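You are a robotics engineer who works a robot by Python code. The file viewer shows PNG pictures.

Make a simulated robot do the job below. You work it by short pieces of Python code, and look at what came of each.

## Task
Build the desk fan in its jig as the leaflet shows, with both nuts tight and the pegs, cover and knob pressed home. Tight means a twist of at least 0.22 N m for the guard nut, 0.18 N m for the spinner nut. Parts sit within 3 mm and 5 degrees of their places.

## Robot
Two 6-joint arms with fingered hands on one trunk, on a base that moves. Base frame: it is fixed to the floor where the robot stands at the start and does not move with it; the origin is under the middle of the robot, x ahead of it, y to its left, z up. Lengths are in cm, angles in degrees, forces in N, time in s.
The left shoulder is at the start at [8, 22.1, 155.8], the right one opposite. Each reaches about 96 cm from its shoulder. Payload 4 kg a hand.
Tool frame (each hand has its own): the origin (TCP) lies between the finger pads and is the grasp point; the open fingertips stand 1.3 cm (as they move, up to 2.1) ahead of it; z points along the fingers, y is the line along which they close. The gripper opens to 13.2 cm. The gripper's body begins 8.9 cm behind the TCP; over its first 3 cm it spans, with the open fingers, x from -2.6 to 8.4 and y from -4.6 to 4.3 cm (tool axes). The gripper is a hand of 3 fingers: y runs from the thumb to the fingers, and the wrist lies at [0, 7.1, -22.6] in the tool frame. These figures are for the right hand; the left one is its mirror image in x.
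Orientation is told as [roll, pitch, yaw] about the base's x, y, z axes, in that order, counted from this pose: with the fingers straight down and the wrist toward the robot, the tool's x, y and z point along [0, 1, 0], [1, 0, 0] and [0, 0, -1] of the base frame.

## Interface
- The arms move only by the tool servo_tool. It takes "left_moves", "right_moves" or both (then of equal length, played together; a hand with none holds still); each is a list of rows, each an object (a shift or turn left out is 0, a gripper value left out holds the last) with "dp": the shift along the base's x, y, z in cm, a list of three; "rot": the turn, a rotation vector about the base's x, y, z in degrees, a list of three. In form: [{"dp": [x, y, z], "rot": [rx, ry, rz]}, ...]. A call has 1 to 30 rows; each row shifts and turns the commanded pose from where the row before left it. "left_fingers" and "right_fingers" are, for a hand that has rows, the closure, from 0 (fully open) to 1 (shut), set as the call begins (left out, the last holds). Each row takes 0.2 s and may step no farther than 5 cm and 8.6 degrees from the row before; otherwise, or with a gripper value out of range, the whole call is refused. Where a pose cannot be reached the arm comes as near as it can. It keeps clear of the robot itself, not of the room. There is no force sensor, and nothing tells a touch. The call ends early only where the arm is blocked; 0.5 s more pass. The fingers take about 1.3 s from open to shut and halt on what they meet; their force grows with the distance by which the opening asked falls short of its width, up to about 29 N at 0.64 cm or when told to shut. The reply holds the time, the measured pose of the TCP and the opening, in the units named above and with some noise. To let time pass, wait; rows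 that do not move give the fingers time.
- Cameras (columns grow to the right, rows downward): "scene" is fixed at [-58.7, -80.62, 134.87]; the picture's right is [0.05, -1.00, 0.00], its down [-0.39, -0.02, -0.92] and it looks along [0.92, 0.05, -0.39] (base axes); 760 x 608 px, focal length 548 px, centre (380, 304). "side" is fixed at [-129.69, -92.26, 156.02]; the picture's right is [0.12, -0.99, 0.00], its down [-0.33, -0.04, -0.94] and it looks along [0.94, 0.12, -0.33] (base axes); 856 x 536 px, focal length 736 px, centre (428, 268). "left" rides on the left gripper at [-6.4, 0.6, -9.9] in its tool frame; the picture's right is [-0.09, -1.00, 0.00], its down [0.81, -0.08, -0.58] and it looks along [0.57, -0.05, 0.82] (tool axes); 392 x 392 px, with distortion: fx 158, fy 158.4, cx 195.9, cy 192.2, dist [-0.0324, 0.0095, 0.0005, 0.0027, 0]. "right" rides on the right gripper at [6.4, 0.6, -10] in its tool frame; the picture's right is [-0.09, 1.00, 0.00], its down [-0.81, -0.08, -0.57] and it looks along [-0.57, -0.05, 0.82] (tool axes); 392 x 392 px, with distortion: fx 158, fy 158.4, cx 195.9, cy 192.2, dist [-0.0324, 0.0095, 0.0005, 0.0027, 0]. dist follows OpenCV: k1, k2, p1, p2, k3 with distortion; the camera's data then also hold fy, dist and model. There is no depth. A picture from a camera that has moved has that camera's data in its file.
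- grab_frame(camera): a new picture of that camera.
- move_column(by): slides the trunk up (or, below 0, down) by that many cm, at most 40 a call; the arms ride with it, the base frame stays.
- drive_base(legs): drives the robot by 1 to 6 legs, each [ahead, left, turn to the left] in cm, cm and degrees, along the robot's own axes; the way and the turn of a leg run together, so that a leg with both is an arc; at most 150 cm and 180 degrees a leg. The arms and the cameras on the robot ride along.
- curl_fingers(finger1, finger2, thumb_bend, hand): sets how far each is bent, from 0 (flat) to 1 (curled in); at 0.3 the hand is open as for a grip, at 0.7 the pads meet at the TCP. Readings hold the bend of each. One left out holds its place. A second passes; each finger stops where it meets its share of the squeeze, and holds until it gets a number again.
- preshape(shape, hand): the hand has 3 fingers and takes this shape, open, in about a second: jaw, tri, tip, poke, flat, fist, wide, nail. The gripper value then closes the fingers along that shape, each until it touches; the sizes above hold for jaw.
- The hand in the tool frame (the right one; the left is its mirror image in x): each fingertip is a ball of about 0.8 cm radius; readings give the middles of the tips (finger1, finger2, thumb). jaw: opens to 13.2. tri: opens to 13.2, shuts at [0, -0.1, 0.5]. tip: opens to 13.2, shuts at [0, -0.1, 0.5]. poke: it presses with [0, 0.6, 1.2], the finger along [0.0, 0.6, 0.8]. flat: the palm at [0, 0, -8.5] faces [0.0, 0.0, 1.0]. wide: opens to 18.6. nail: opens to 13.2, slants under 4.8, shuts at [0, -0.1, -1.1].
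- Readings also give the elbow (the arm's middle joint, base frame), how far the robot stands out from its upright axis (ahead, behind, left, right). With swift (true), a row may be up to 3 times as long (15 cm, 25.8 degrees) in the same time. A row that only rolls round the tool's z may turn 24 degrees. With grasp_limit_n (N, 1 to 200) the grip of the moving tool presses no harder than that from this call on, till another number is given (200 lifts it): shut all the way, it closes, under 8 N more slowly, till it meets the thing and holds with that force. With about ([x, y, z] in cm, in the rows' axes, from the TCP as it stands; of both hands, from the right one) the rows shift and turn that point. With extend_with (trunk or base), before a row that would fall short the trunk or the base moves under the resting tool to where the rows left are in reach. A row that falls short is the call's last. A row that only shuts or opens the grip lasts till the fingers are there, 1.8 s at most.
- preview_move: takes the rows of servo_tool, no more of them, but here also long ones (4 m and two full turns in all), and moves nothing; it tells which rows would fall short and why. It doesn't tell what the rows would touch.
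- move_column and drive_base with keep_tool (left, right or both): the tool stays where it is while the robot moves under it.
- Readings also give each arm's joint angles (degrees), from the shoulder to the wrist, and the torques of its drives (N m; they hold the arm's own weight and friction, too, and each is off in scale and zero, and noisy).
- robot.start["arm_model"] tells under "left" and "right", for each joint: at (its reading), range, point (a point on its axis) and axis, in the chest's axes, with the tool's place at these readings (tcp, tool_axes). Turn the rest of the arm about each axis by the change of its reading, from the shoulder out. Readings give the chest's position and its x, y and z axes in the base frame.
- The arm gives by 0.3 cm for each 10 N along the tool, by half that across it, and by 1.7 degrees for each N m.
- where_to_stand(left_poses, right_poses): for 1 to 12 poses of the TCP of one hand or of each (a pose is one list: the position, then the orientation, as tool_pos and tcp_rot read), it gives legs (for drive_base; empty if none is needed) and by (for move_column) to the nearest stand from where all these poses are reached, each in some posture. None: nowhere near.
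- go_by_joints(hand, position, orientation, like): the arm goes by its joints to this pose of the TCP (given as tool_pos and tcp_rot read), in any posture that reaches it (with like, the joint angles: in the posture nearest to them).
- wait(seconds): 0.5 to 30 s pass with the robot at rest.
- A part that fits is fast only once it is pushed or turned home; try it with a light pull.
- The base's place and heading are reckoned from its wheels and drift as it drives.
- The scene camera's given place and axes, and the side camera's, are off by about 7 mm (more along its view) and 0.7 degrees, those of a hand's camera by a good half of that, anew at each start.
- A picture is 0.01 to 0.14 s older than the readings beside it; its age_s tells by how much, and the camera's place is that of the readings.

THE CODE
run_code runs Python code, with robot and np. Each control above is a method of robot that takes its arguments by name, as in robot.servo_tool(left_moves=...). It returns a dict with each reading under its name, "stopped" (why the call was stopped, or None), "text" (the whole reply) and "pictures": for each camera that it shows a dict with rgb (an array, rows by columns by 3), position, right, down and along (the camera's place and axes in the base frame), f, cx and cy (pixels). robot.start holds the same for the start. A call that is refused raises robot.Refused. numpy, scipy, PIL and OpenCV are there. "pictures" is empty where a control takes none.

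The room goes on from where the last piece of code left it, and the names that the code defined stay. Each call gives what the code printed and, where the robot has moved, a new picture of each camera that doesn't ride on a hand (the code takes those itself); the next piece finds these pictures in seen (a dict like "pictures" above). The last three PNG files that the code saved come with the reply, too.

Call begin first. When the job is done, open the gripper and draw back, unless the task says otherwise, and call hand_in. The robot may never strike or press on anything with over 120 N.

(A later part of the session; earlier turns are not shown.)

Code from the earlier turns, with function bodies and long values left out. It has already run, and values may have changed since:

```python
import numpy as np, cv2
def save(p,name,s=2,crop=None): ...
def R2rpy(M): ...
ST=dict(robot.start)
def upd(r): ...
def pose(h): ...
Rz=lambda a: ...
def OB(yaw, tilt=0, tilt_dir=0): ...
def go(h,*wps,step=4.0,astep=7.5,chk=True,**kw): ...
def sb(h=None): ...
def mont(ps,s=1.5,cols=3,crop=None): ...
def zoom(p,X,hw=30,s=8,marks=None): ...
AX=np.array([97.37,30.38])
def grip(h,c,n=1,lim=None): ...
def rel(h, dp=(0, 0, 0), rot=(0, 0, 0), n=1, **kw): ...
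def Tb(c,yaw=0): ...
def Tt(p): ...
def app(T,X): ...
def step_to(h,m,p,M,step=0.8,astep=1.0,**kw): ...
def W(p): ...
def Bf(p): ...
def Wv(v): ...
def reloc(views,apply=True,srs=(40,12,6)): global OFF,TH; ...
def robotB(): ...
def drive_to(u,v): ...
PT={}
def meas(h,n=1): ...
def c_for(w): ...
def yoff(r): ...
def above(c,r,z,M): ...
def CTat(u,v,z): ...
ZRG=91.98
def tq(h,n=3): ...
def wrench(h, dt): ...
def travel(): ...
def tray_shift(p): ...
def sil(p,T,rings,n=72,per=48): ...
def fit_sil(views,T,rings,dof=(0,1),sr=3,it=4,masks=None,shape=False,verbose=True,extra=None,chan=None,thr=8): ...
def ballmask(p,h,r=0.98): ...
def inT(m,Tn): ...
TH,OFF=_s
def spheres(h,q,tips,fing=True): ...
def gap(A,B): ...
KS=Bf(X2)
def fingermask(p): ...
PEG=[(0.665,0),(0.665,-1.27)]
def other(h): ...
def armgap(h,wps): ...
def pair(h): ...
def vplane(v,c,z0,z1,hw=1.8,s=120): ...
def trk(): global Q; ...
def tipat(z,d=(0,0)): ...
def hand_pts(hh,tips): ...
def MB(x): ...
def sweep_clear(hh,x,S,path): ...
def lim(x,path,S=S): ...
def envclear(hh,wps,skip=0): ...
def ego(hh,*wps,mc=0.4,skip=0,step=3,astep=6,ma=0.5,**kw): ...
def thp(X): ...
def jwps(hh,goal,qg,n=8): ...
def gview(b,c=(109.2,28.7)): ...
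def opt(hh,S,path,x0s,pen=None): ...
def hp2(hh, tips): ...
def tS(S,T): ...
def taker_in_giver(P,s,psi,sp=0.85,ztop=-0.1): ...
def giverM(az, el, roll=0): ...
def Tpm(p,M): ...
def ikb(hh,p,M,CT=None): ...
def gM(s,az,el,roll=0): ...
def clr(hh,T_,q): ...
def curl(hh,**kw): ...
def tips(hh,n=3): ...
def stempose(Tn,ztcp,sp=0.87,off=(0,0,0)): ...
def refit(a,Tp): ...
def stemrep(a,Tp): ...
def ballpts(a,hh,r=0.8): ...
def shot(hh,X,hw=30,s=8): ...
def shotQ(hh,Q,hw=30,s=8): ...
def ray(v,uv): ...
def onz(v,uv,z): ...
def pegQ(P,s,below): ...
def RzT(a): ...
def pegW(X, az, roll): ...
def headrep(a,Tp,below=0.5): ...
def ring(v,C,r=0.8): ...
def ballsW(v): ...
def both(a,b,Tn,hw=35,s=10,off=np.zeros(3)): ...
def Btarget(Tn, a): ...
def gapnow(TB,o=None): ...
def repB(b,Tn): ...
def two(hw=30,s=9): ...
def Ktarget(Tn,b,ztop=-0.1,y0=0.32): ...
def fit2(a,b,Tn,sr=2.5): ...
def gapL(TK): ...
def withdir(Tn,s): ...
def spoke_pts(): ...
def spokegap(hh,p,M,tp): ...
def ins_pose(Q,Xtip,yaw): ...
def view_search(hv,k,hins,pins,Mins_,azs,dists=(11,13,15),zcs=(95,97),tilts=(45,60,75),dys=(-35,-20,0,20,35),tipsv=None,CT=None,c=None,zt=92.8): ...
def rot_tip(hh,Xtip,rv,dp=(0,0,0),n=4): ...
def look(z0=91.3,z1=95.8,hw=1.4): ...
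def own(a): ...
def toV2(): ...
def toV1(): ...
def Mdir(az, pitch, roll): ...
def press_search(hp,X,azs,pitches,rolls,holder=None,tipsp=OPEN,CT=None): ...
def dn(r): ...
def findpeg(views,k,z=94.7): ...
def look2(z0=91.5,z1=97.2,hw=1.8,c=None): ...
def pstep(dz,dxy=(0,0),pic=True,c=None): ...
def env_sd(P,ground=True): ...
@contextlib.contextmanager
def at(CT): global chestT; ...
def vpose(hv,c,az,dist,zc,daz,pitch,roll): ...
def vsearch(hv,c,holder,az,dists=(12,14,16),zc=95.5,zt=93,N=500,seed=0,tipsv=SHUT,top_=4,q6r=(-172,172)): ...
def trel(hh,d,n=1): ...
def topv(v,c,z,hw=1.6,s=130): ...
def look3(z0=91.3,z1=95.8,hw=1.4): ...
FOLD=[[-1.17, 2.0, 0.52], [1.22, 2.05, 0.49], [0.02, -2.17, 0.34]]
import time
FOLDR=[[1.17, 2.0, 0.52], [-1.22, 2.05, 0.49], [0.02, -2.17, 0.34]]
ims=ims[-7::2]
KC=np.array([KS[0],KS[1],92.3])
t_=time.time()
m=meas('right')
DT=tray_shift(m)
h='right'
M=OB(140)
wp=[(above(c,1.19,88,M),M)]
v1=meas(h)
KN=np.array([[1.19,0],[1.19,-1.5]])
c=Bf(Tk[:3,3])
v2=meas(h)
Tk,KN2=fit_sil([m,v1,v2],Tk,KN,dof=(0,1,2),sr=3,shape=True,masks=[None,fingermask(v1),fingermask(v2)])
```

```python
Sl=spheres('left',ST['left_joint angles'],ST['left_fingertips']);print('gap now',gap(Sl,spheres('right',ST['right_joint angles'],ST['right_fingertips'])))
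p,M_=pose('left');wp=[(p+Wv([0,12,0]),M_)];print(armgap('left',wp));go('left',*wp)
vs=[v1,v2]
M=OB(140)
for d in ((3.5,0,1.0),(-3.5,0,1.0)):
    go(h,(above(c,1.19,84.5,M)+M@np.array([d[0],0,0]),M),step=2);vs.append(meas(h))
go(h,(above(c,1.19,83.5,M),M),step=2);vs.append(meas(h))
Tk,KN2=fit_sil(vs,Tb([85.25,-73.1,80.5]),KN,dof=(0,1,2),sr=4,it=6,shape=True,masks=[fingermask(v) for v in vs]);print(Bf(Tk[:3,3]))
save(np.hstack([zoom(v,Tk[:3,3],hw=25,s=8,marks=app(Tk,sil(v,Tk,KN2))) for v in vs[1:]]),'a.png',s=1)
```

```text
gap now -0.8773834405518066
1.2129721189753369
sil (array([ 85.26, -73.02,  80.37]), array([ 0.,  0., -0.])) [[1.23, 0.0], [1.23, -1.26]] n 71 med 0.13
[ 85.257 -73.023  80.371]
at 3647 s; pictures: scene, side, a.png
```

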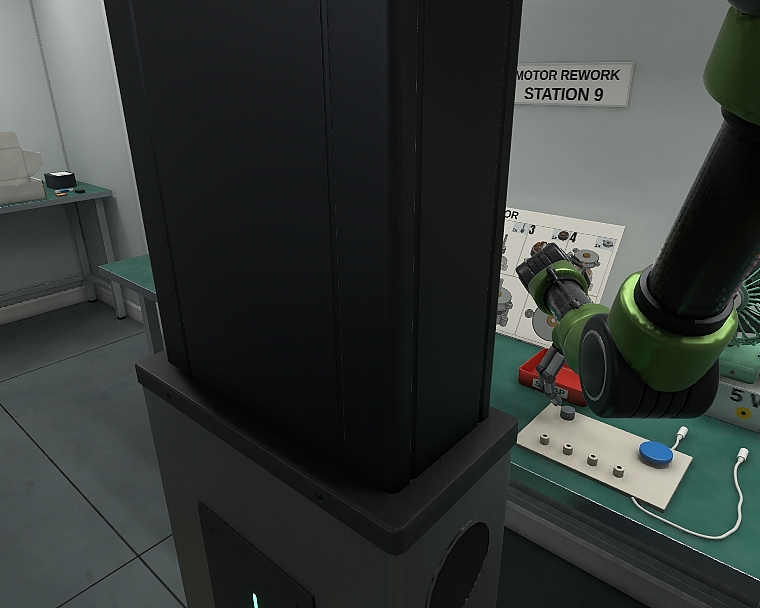

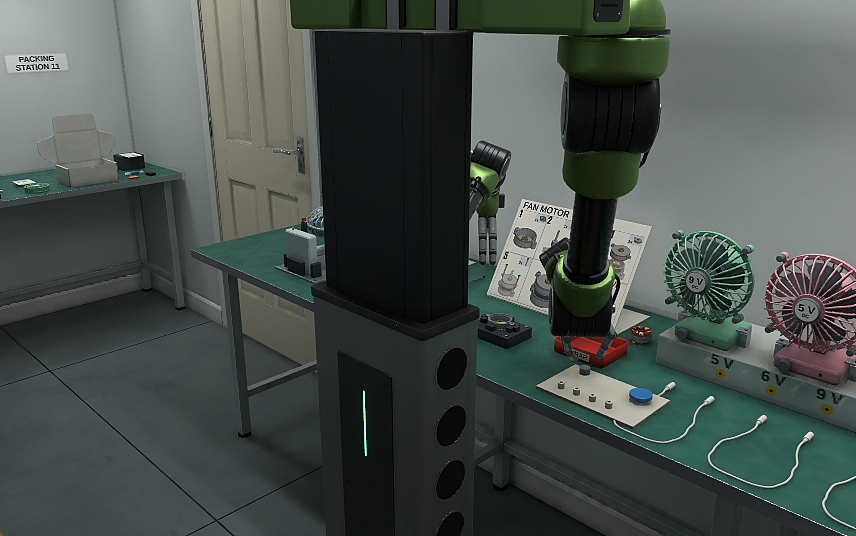

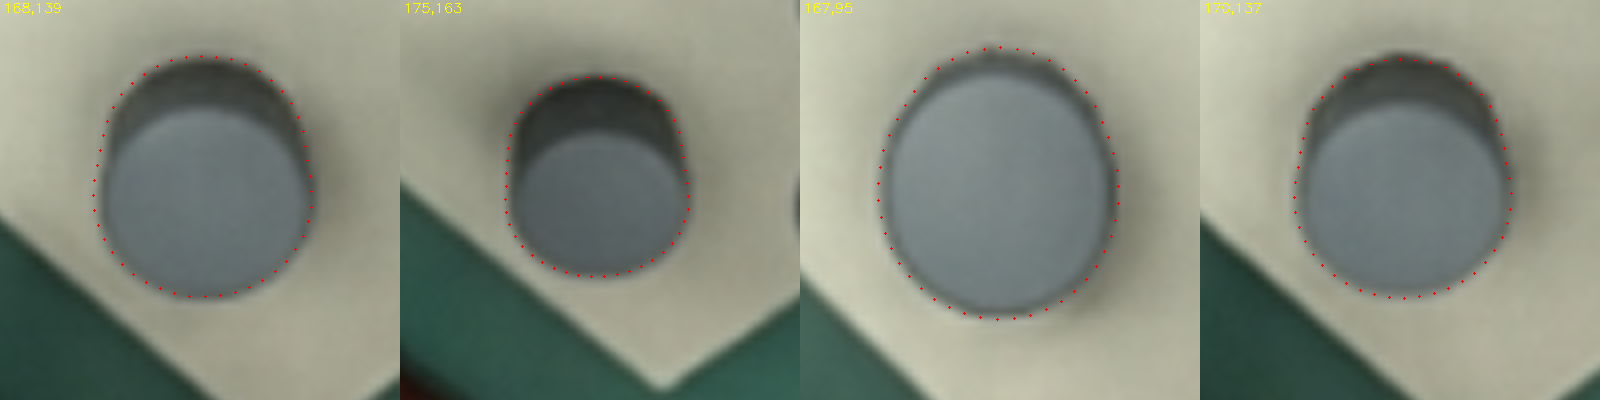

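```python
KN=np.array([[1.22,0],[1.22,-1.28]]);zt=80.4
v=vs[-1];Tk=fit_sil([v],Tb([85.26,-73.02,zt]),KN,masks=[ballmask(v,h)]);c=Bf(Tk[:3,3]);print(yoff(1.22))
step_to(h,v,above(c,1.22,81.7,M),M);v=meas(h);Tk=fit_sil([v],Tk,KN,masks=[ballmask(v,h)]);c=Bf(Tk[:3,3]);print(inT(v,Tk)[:3,3].round(2))
t0=tq(h,3)
step_to(h,v,above(c,1.22,80.55,M),M,step=0.4);v=meas(h);Tk=fit_sil([v],Tk,KN,masks=[ballmask(v,h)]);print(inT(v,Tk)[:3,3].round(2),wrench(h,tq(h,2)-t0),ST['right_fingertips'])
save(zoom(v,Tk[:3,3],hw=50,s=7,marks=app(Tk,sil(v,Tk,KN))),'a.png',s=1)
```

```text
sil (array([ 85.23, -73.04,  80.4 ]), array([ 0.,  0., -0.]))  n 50 med 0.15
0.15383100419947543
sil (array([ 85.32, -72.95,  80.4 ]), array([ 0.,  0., -0.]))  n 49 med 0.23
[0.   0.19 1.33]
sil (array([ 85.28, -72.98,  80.4 ]), array([ 0.,  0., -0.]))  n 46 med 0.19
[-0.01  0.1   0.01] [-0.11  0.24  0.22 -0.02] [[1.15, 3.1, 0.52], [-1.21, 3.1, 0.59], [-0.06, -3.23, 0.37]]
at 3653 s; pictures: scene, side, a.png
```

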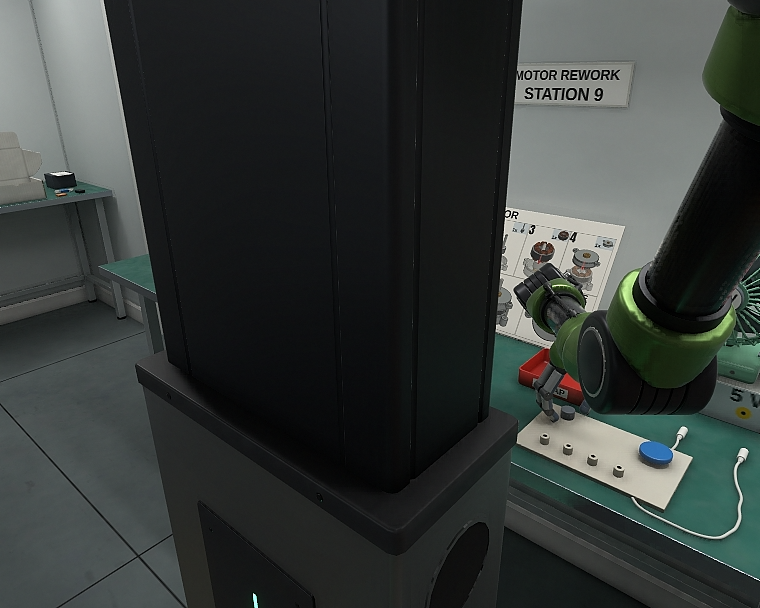

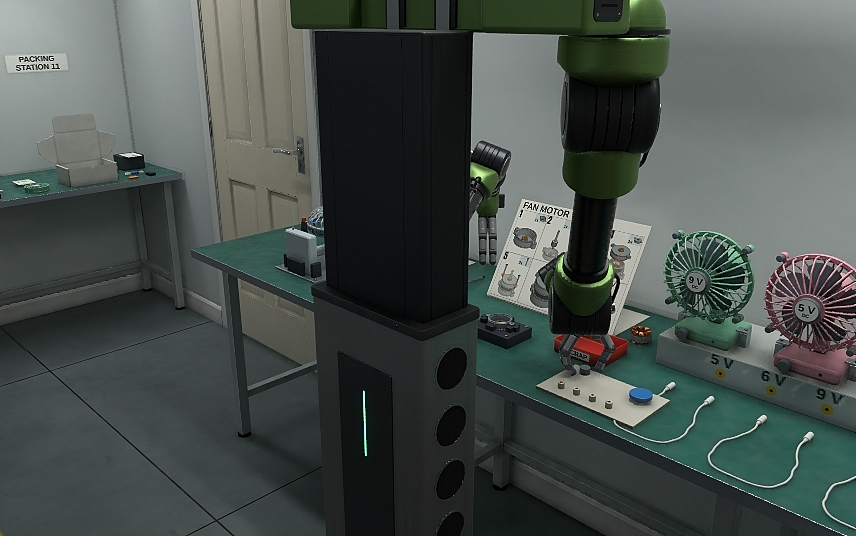

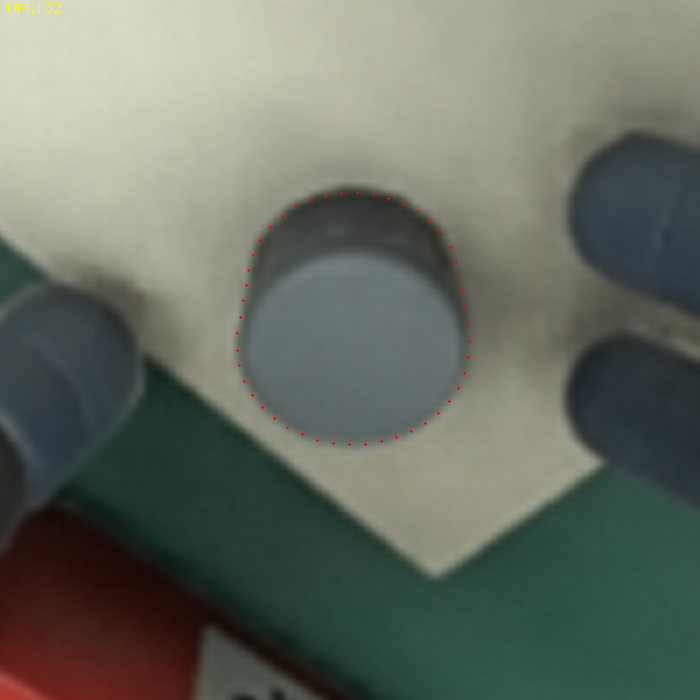

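```python
trel(h,(0.07,-0.2,-0.03));ims2=[]
grip(h,c_for(3.0),lim=200);v=meas(h);ims2.append(zoom(v,Tk[:3,3],hw=35,s=6))
grip(h,1.0,n=1,lim=8);upd(robot.wait(seconds=1));v=meas(h);ims2.append(zoom(v,Tk[:3,3],hw=35,s=6));print(ST['right_fingertips'],ST['right_opening'])
Tk=fit_sil([v],Tk,KN,masks=[ballmask(v,h)]);print(inT(v,Tk)[:3,3].round(2));QK=inT(v,Tk)
rel(h,(0,0,0.8),n=4);v=meas(h);Tk2=fit_sil([v],Tt(v)@QK,KN,masks=[ballmask(v,h)]);print(inT(v,Tk2)[:3,3].round(2));ims2.append(zoom(v,Tk2[:3,3],hw=35,s=6))
save(np.hstack(ims2),'o.png',s=1)
```

```text
[[1.21, 1.74, 0.51], [-1.22, 1.52, 0.5], [0.02, -1.64, 0.41]] 1.73
sil (array([ 85.34, -72.99,  80.4 ]), array([ 0.,  0., -0.]))  n 21 med 0.36
[-0.08  0.28  0.08]
sil (array([ 85.23, -73.02,  81.3 ]), array([-0.01,  0.04,  0.03]))  n 20 med 0.24
[-0.05  0.3   0.08]
at 3660 s; pictures: scene, side, o.png
```

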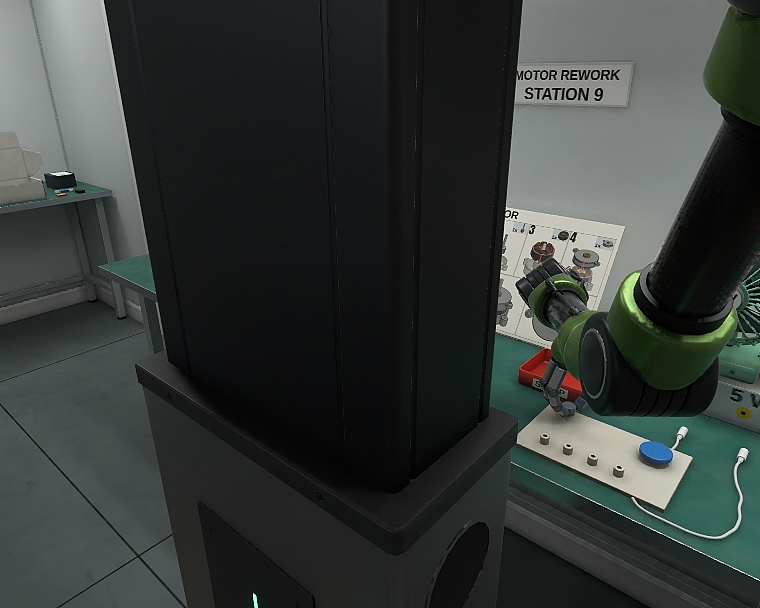

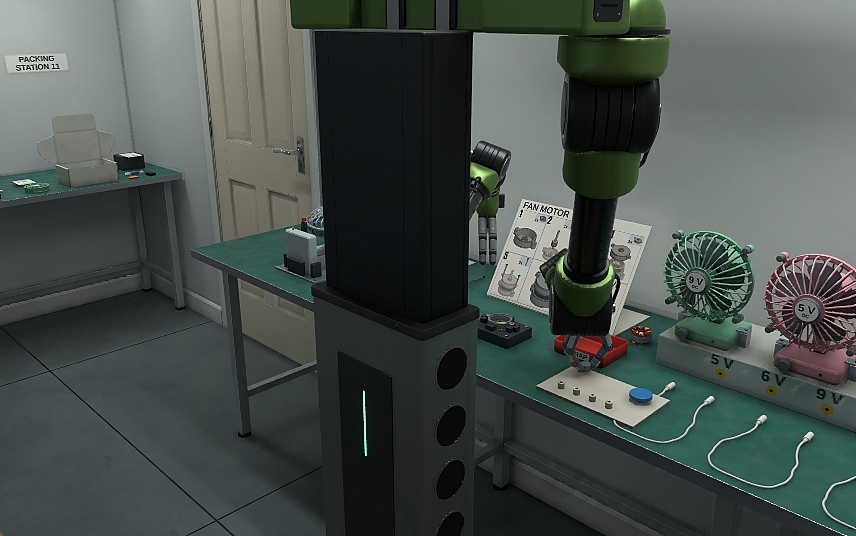

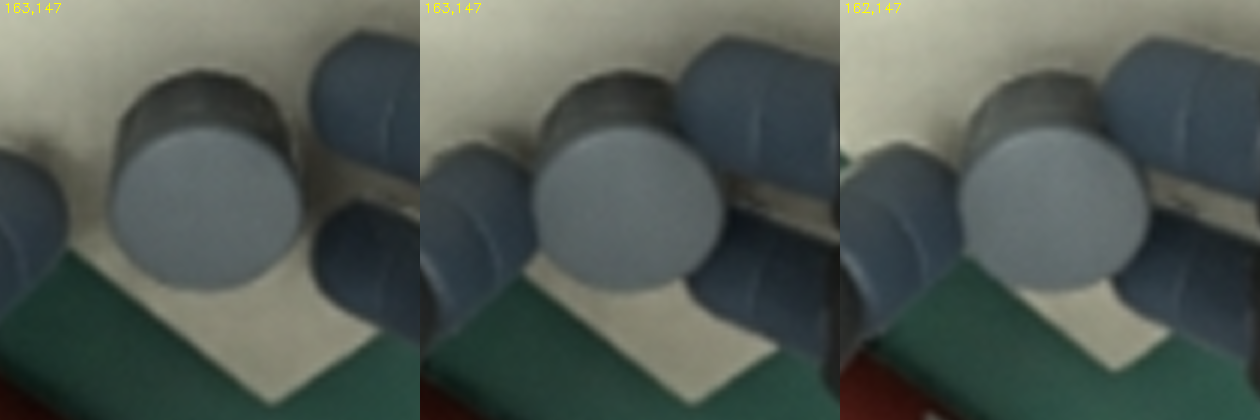

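```python
def ownk(v): ims2.append(zoom(v,app(Tt(v),np.array([[0,0.3,0.3]]))[0],hw=30,s=6))
ims2=[];v=meas(h);ownk(v);upd(robot.wait(seconds=4));v=meas(h);ownk(v);print(ST['right_fingertips'])
rel(h,(0,0,5),n=4);go(h,(W([84,-88,96]),OB(130)),step=2,astep=4);v=meas(h);ownk(v)
save(np.hstack(ims2),'o.png',s=1)
```

```text
[[1.21, 1.74, 0.51], [-1.22, 1.52, 0.5], [0.02, -1.64, 0.41]]
at 3669 s; pictures: scene, side, o.png
```

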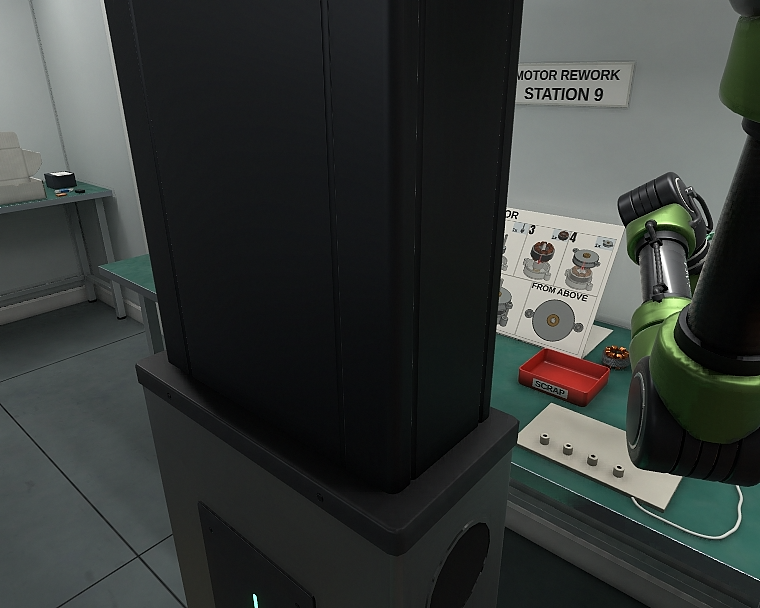

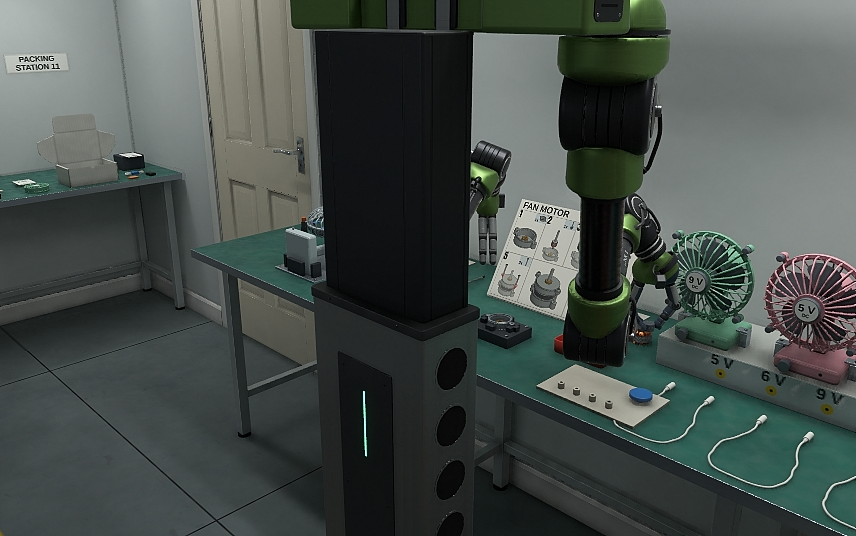

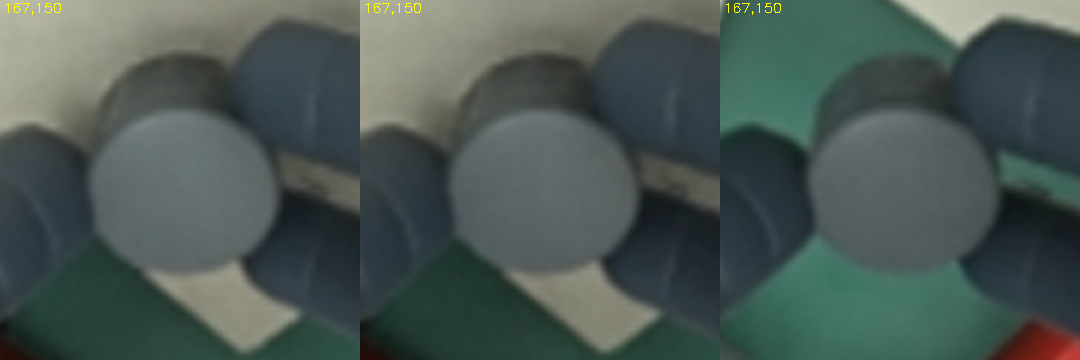

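```python
travel();drive_to(34,36);drive_to(28,36)
ego('right',(W([90,8,100]),OB(125)),step=2,astep=4)
ego('left',(W([90,52,104]),OB(-135)))
a,b=pair('right');reloc([a,b]);TA=Tb([*AX,ZRG],-0.9);reloc([a,b],apply=False,srs=(6,));print(robotB())
ims2=[];ownk(a);save(mont([a,b],s=2,cols=2),'ab.png',s=1);save(ims2[0],'o.png',s=1)
```

```text
(array([31.497, 34.873]), np.float64(0.5625544843239396))
(array([28.158, 36.121]), np.float64(0.3625544843239439))
hand 10.66 arm 20.02 margin 15 err 0.00 gap 24.3
hand 11.43 arm 23.41 margin 13 err 0.00 gap 23.1
reloc n [46, 65] med 0.12 axis shift [ 1.048 -1.367  0.064] dTH -1.12
reloc n [46, 65] med 0.12 axis shift [-0.     0.001 -0.   ] dTH -0.0
(array([27.004, 36.146]), np.float64(1.4782016697154887))
at 3685 s; pictures: scene, side, ab.png, o.png
```

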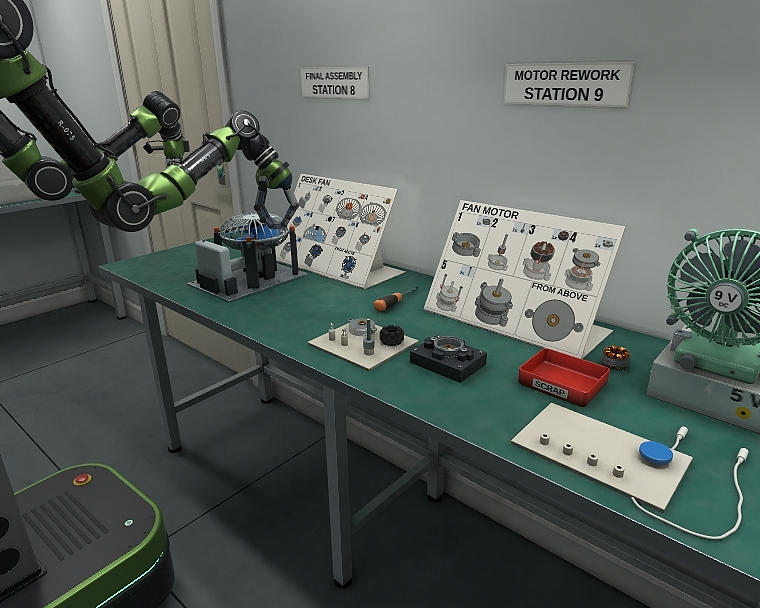

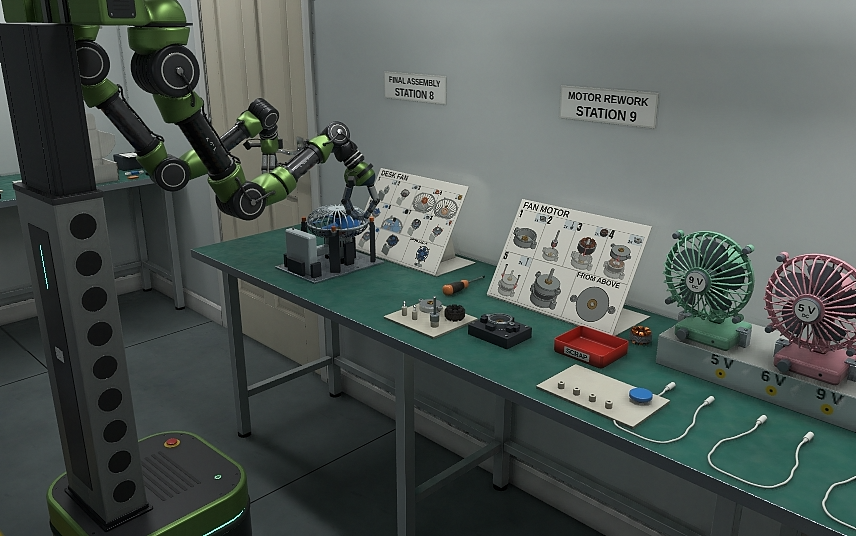

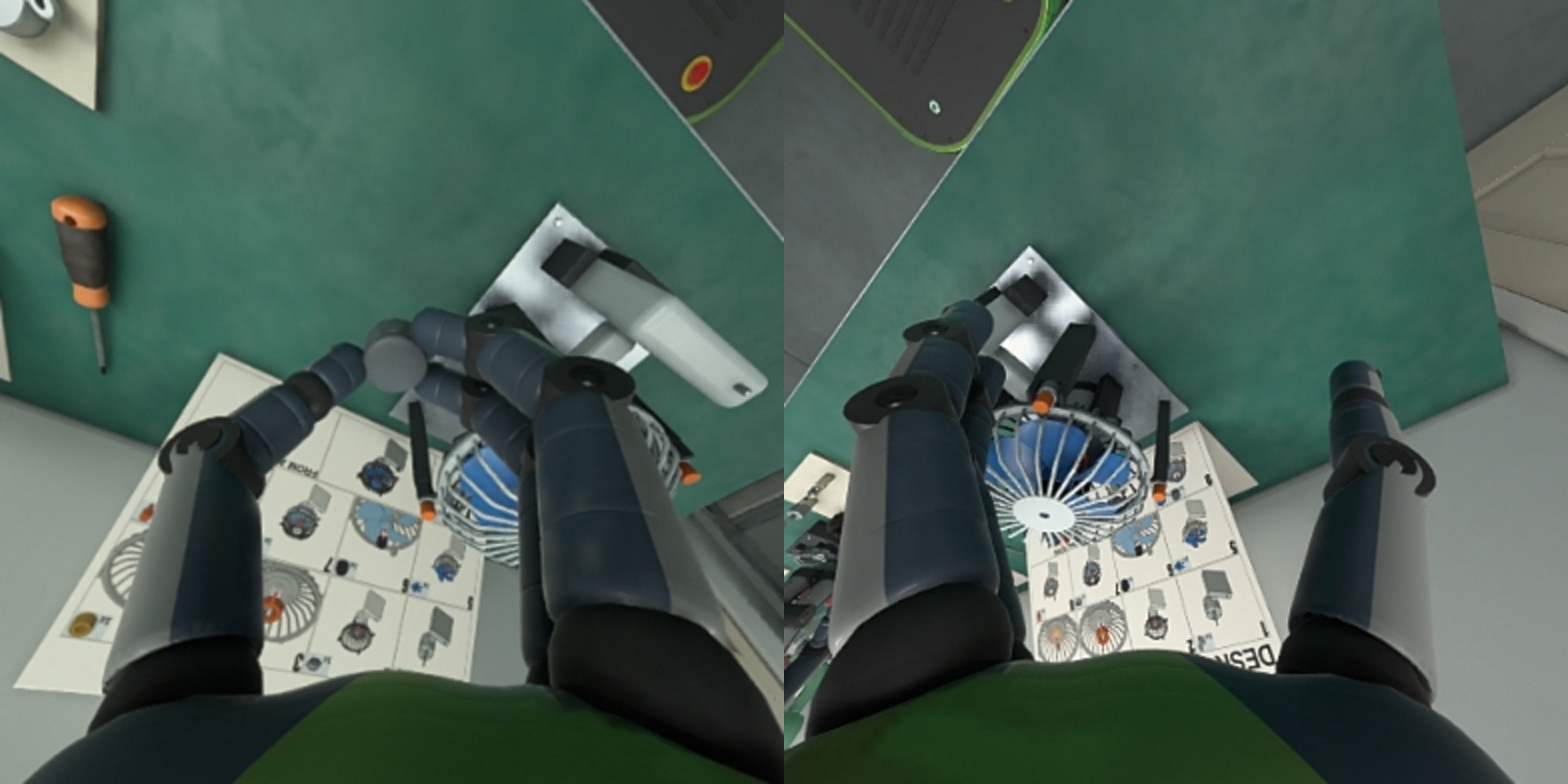

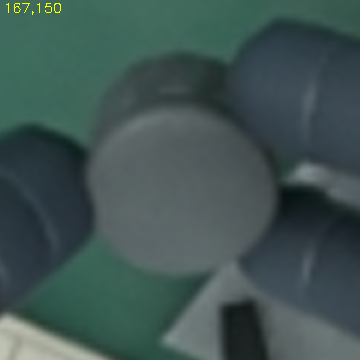

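```python
grip('left',0.8,n=1)
VK=vpose('left',KC,-42,15.5,94.0,6,6,-118);print(Bf(VK[0]).round(1),ikb('left',*VK))
VS=(VK[0]+Wv([-2,8,2]),VK[1]);qg=ikb('left',*VS)[0]
ego('left',(W([82,58,103]),OB(-130)))
wp=jwps('left',VS,qg,10)
for p,M_ in wp: print(Bf(p).round(1),R2rpy(Rz(-TH)@M_).round(0))
print(envclear('left',wp+[VK]),armgap('left',wp+[VK]))
```

```text
[82.3 43.4 89.7] (array([ -0.96 ,  -7.423,   0.   ,  90.219,  48.139, -62.455, -37.553]), np.float64(9.407853694402473e-14), np.float64(52.54483294249399))
hand 14.75 arm 25.27 margin 15 err 0.00 gap 24.6
[ 81.7  56.3 100.2] [   7.   -7. -127.]
[81.5 54.4 97.6] [  14.  -15. -123.]
[81.3 52.5 95.6] [  20.  -24. -118.]
[81.  50.9 94.2] [  24.  -34. -113.]
[80.8 49.6 93.3] [  27.  -45. -106.]
[80.6 48.7 92.8] [ 26. -56. -96.]
[80.6 48.5 92.6] [ 17. -67. -79.]
[80.6 48.9 92.5] [-13. -75. -40.]
[80.5 49.9 92.2] [-58. -72.  14.]
[80.3 51.4 91.7] [-77. -61.  43.]
(2.95, 10.31, 18, 0.0) 28.392697220208014
at 3689 s; pictures: scene, side
```

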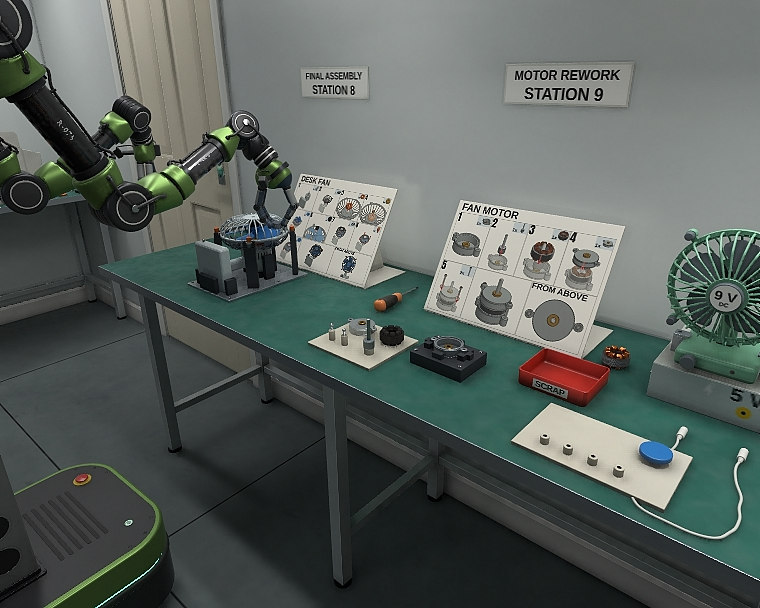

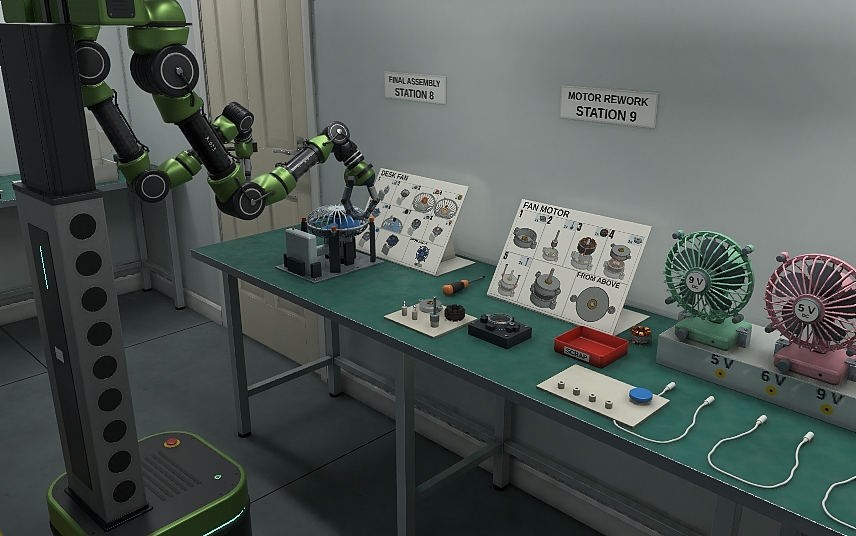

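```python
ego('left',*wp,VK,step=2.5,astep=6)
M=OB(140);QK=np.eye(4);QK[:3,:3]=np.diag([1,-1,-1.]);QK[:3,3]=[0.0,0.13,0.08]
def kpose(c,z,M=OB(140)): return W([c[0],c[1],z])-M@QK[:3,3],M
ego('right',(W([83,18,100]),OB(132)),kpose(KS,98.5),step=2,astep=4)
a,b=pair('right');sb()
save(mont([a,b],s=2,cols=2),'ab.png',s=1)
LC=np.array([KS[0],KS[1],92.0])
save(np.hstack([vplane(b,LC,91,99.5,hw=2.2,s=90),vplane(a,LC,91,99.5,hw=2.2,s=90)]),'v.png',s=1)
```

```text
hand 2.95 arm 10.31 margin 18 err 0.00 gap 28.4
hand 4.55 arm 16.56 margin 17 err 0.00 gap 7.4
left t 3700.2 B [82.318 43.362 89.433] rpy [-76.8   -61.3    42.478] open 2.59 q [ -0.9  -7.7  90.6  48.  -62.6 -37.5]
right t 3700.2 B [82.702 34.187 98.383] rpy [  0.1    -0.2   139.878] open 1.73 q [ -28.8   18.8   96.9  -37.7  -97.9 -120.8]
at 3700 s; pictures: scene, side, ab.png, v.png
```

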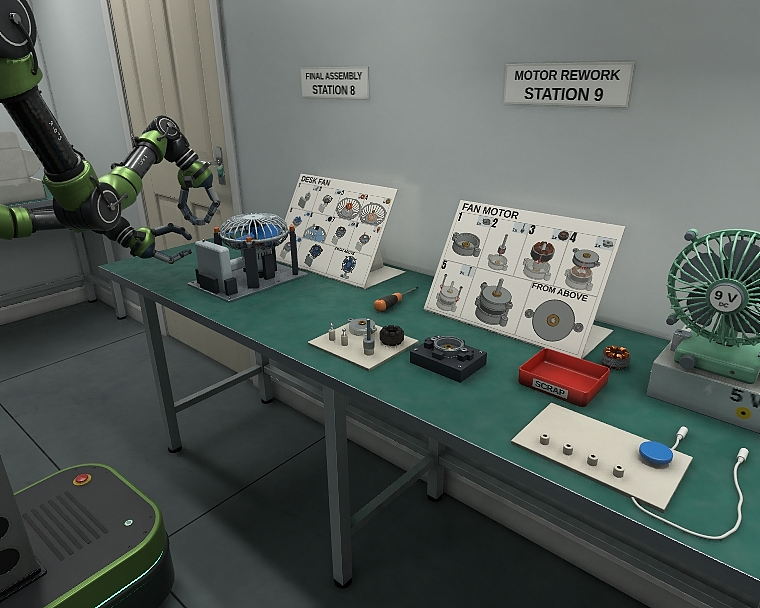

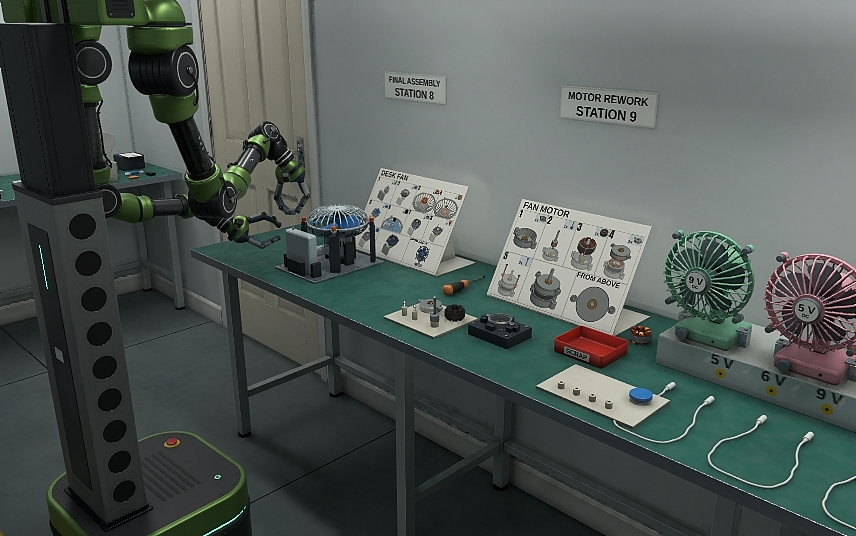

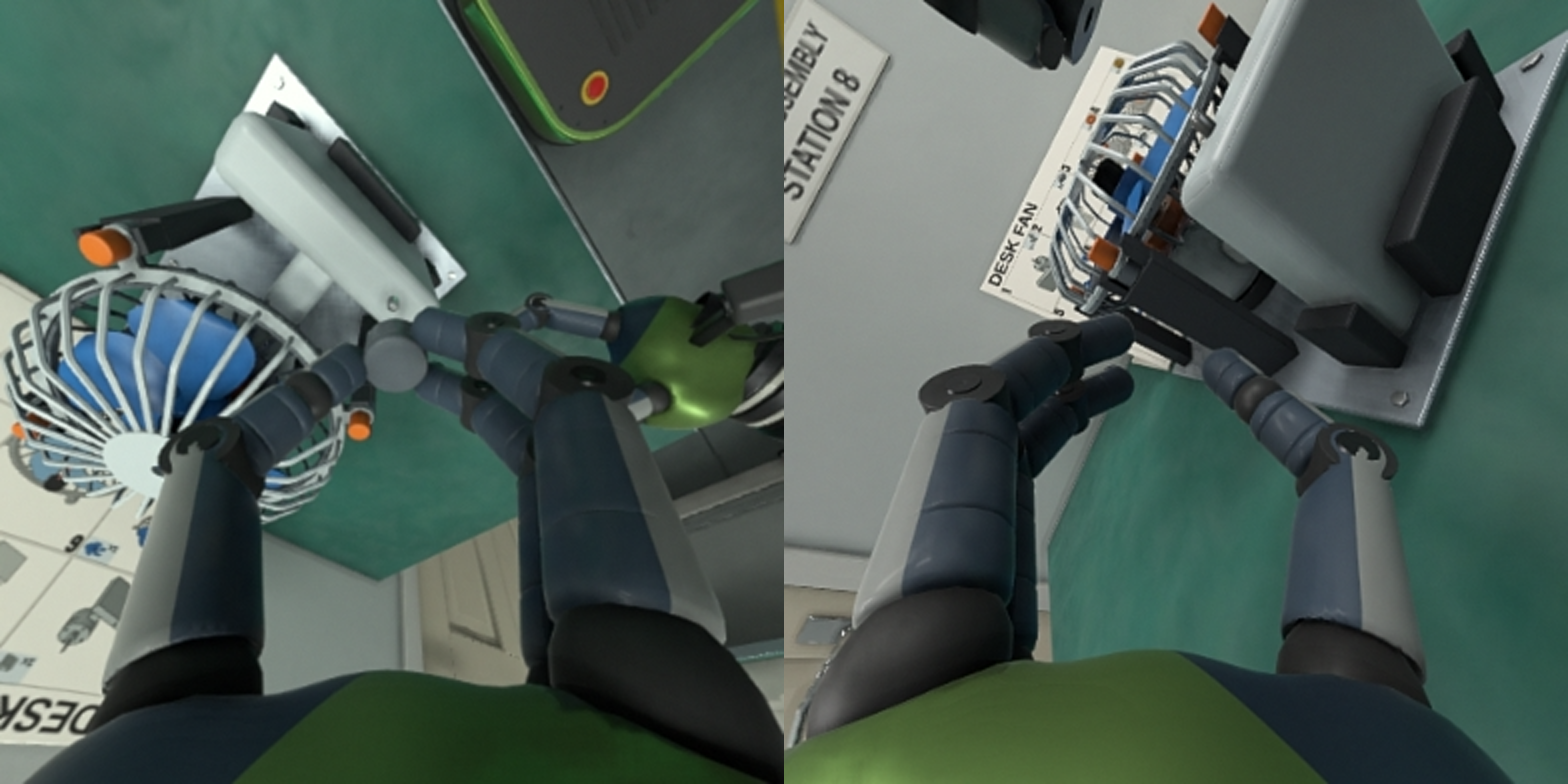

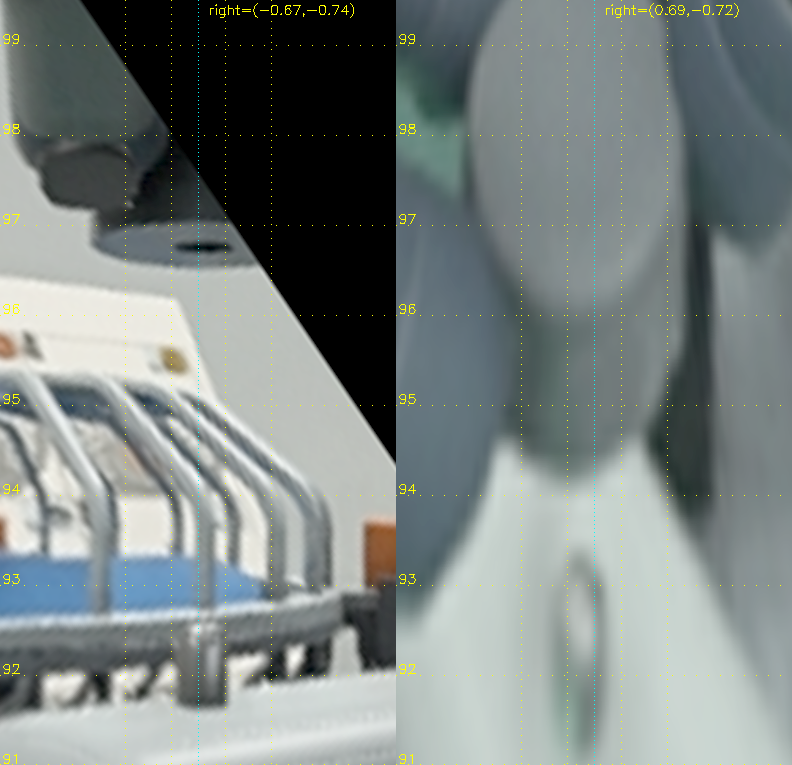

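```python
def lookk(z0=91.2,z1=96.0,hw=1.7,s=110):
    a,b=pair(h);ims.append(np.vstack([vplane(v,LC,z0,z1,hw=hw,s=s) for v in (b,a)]));return a,b
ims=[]
rel(h,(0,0,-1.5),n=3);a,b=lookk(91.2,97.2)
rel(h,(0,0,-1.2),n=3);a,b=lookk(91.2,97.2)
rel(h,(0,0,-0.95),n=3);a,b=lookk(91.2,97.2)
save(np.hstack(ims),'v.png',s=1)
```

```text
at 3705 s; pictures: scene, side, v.png
```

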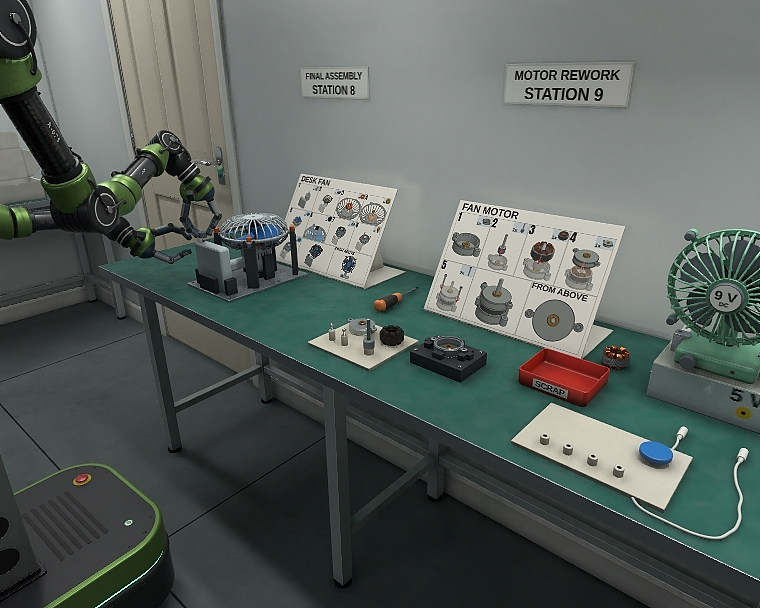

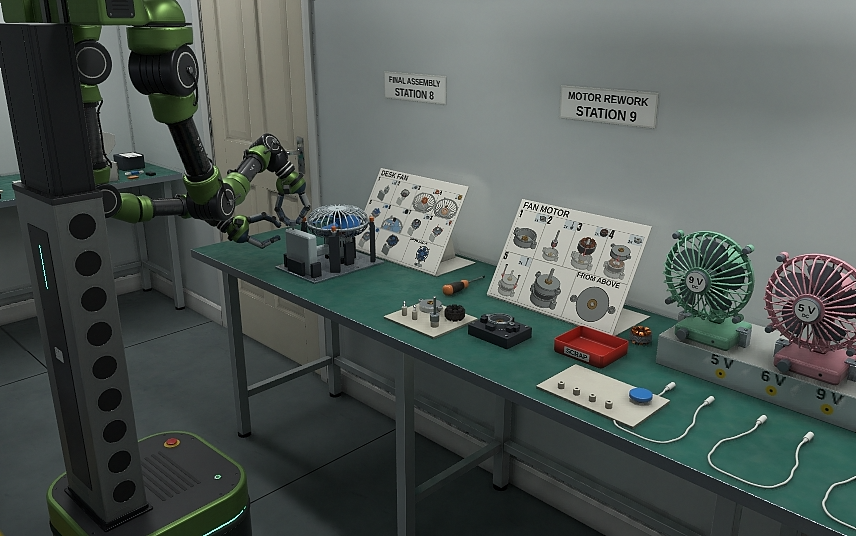

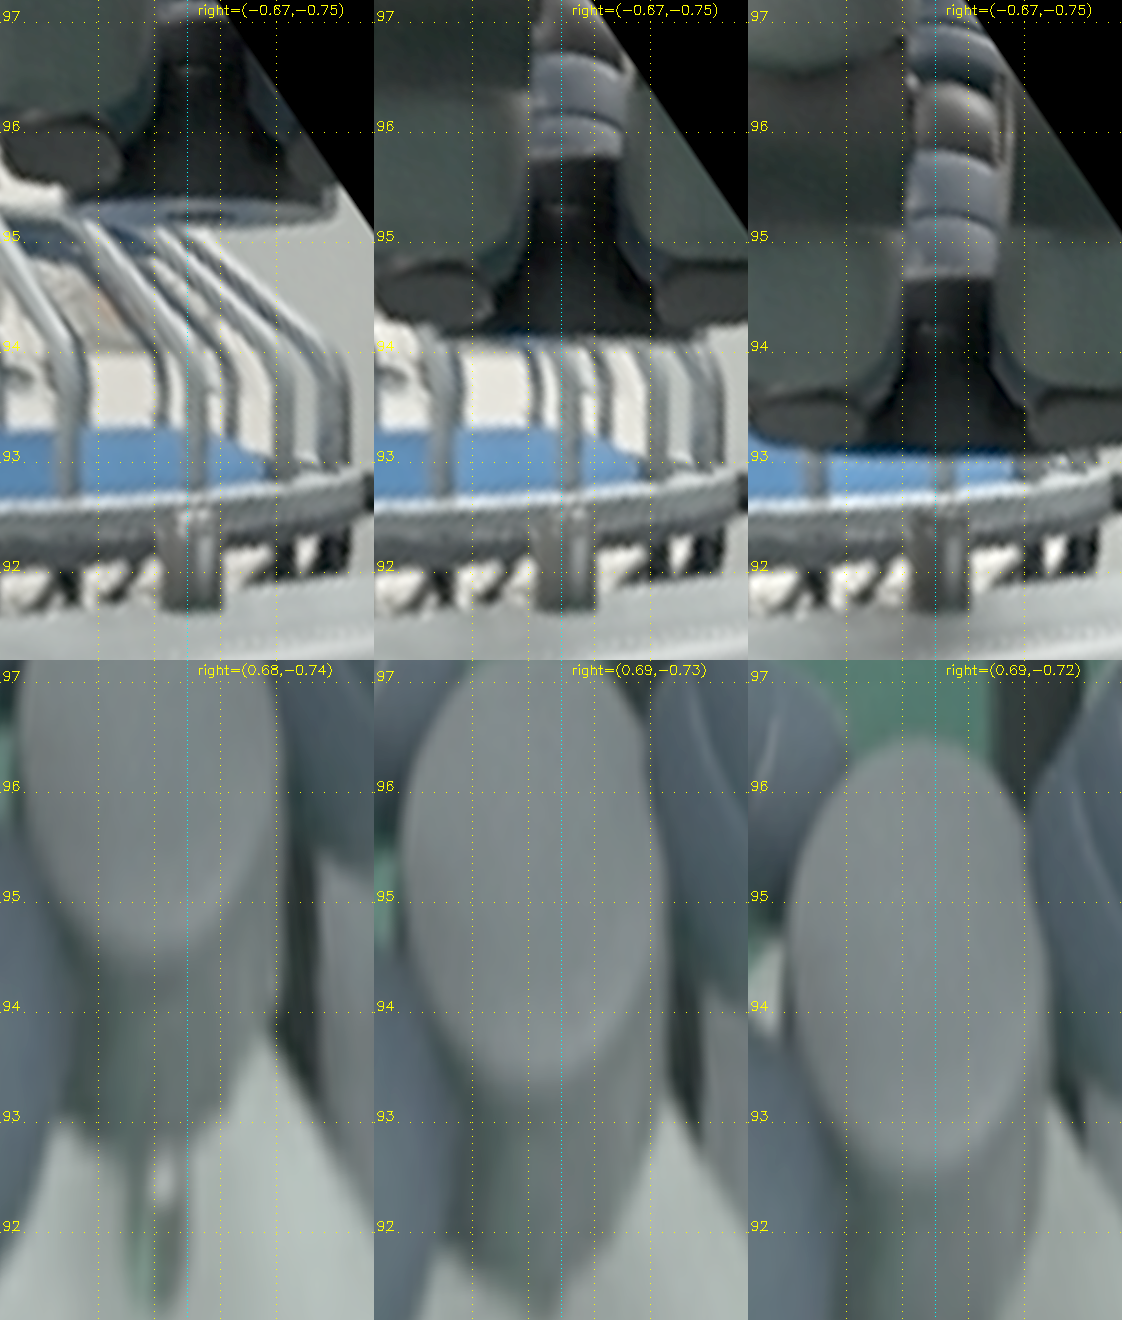

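```python
ims=[];ims2=[]
rel(h,(0.09,0.04,-0.3),n=3);a,b=lookk(91.2,95.2);ownk(a);t0=tq(h,3)
for dz in (-0.15,-0.12,-0.12):
    rel(h,(0,0,dz),n=2);a,b=lookk(91.2,95.2);ownk(a);w_=wrench(h,tq(h,2)-t0);print(w_,ST['right_fingertips'])
    if w_[2]>2.5: break
save(np.hstack(ims),'v.png',s=1);save(np.hstack(ims2),'o.png',s=1)
```

```text
[-0.17  0.07 -0.41 -0.06] [[1.21, 1.74, 0.51], [-1.12, 1.59, 0.6], [0.01, -1.61, 0.36]]
[ 0.03 -0.27 -0.49  0.03] [[1.21, 1.74, 0.51], [-1.17, 1.67, 0.52], [0.01, -1.61, 0.36]]
[-0.11 -0.17  0.51 -0.07] [[1.21, 1.74, 0.51], [-1.17, 1.67, 0.52], [0.01, -1.61, 0.36]]
at 3715 s; pictures: scene, side, v.png, o.png
```

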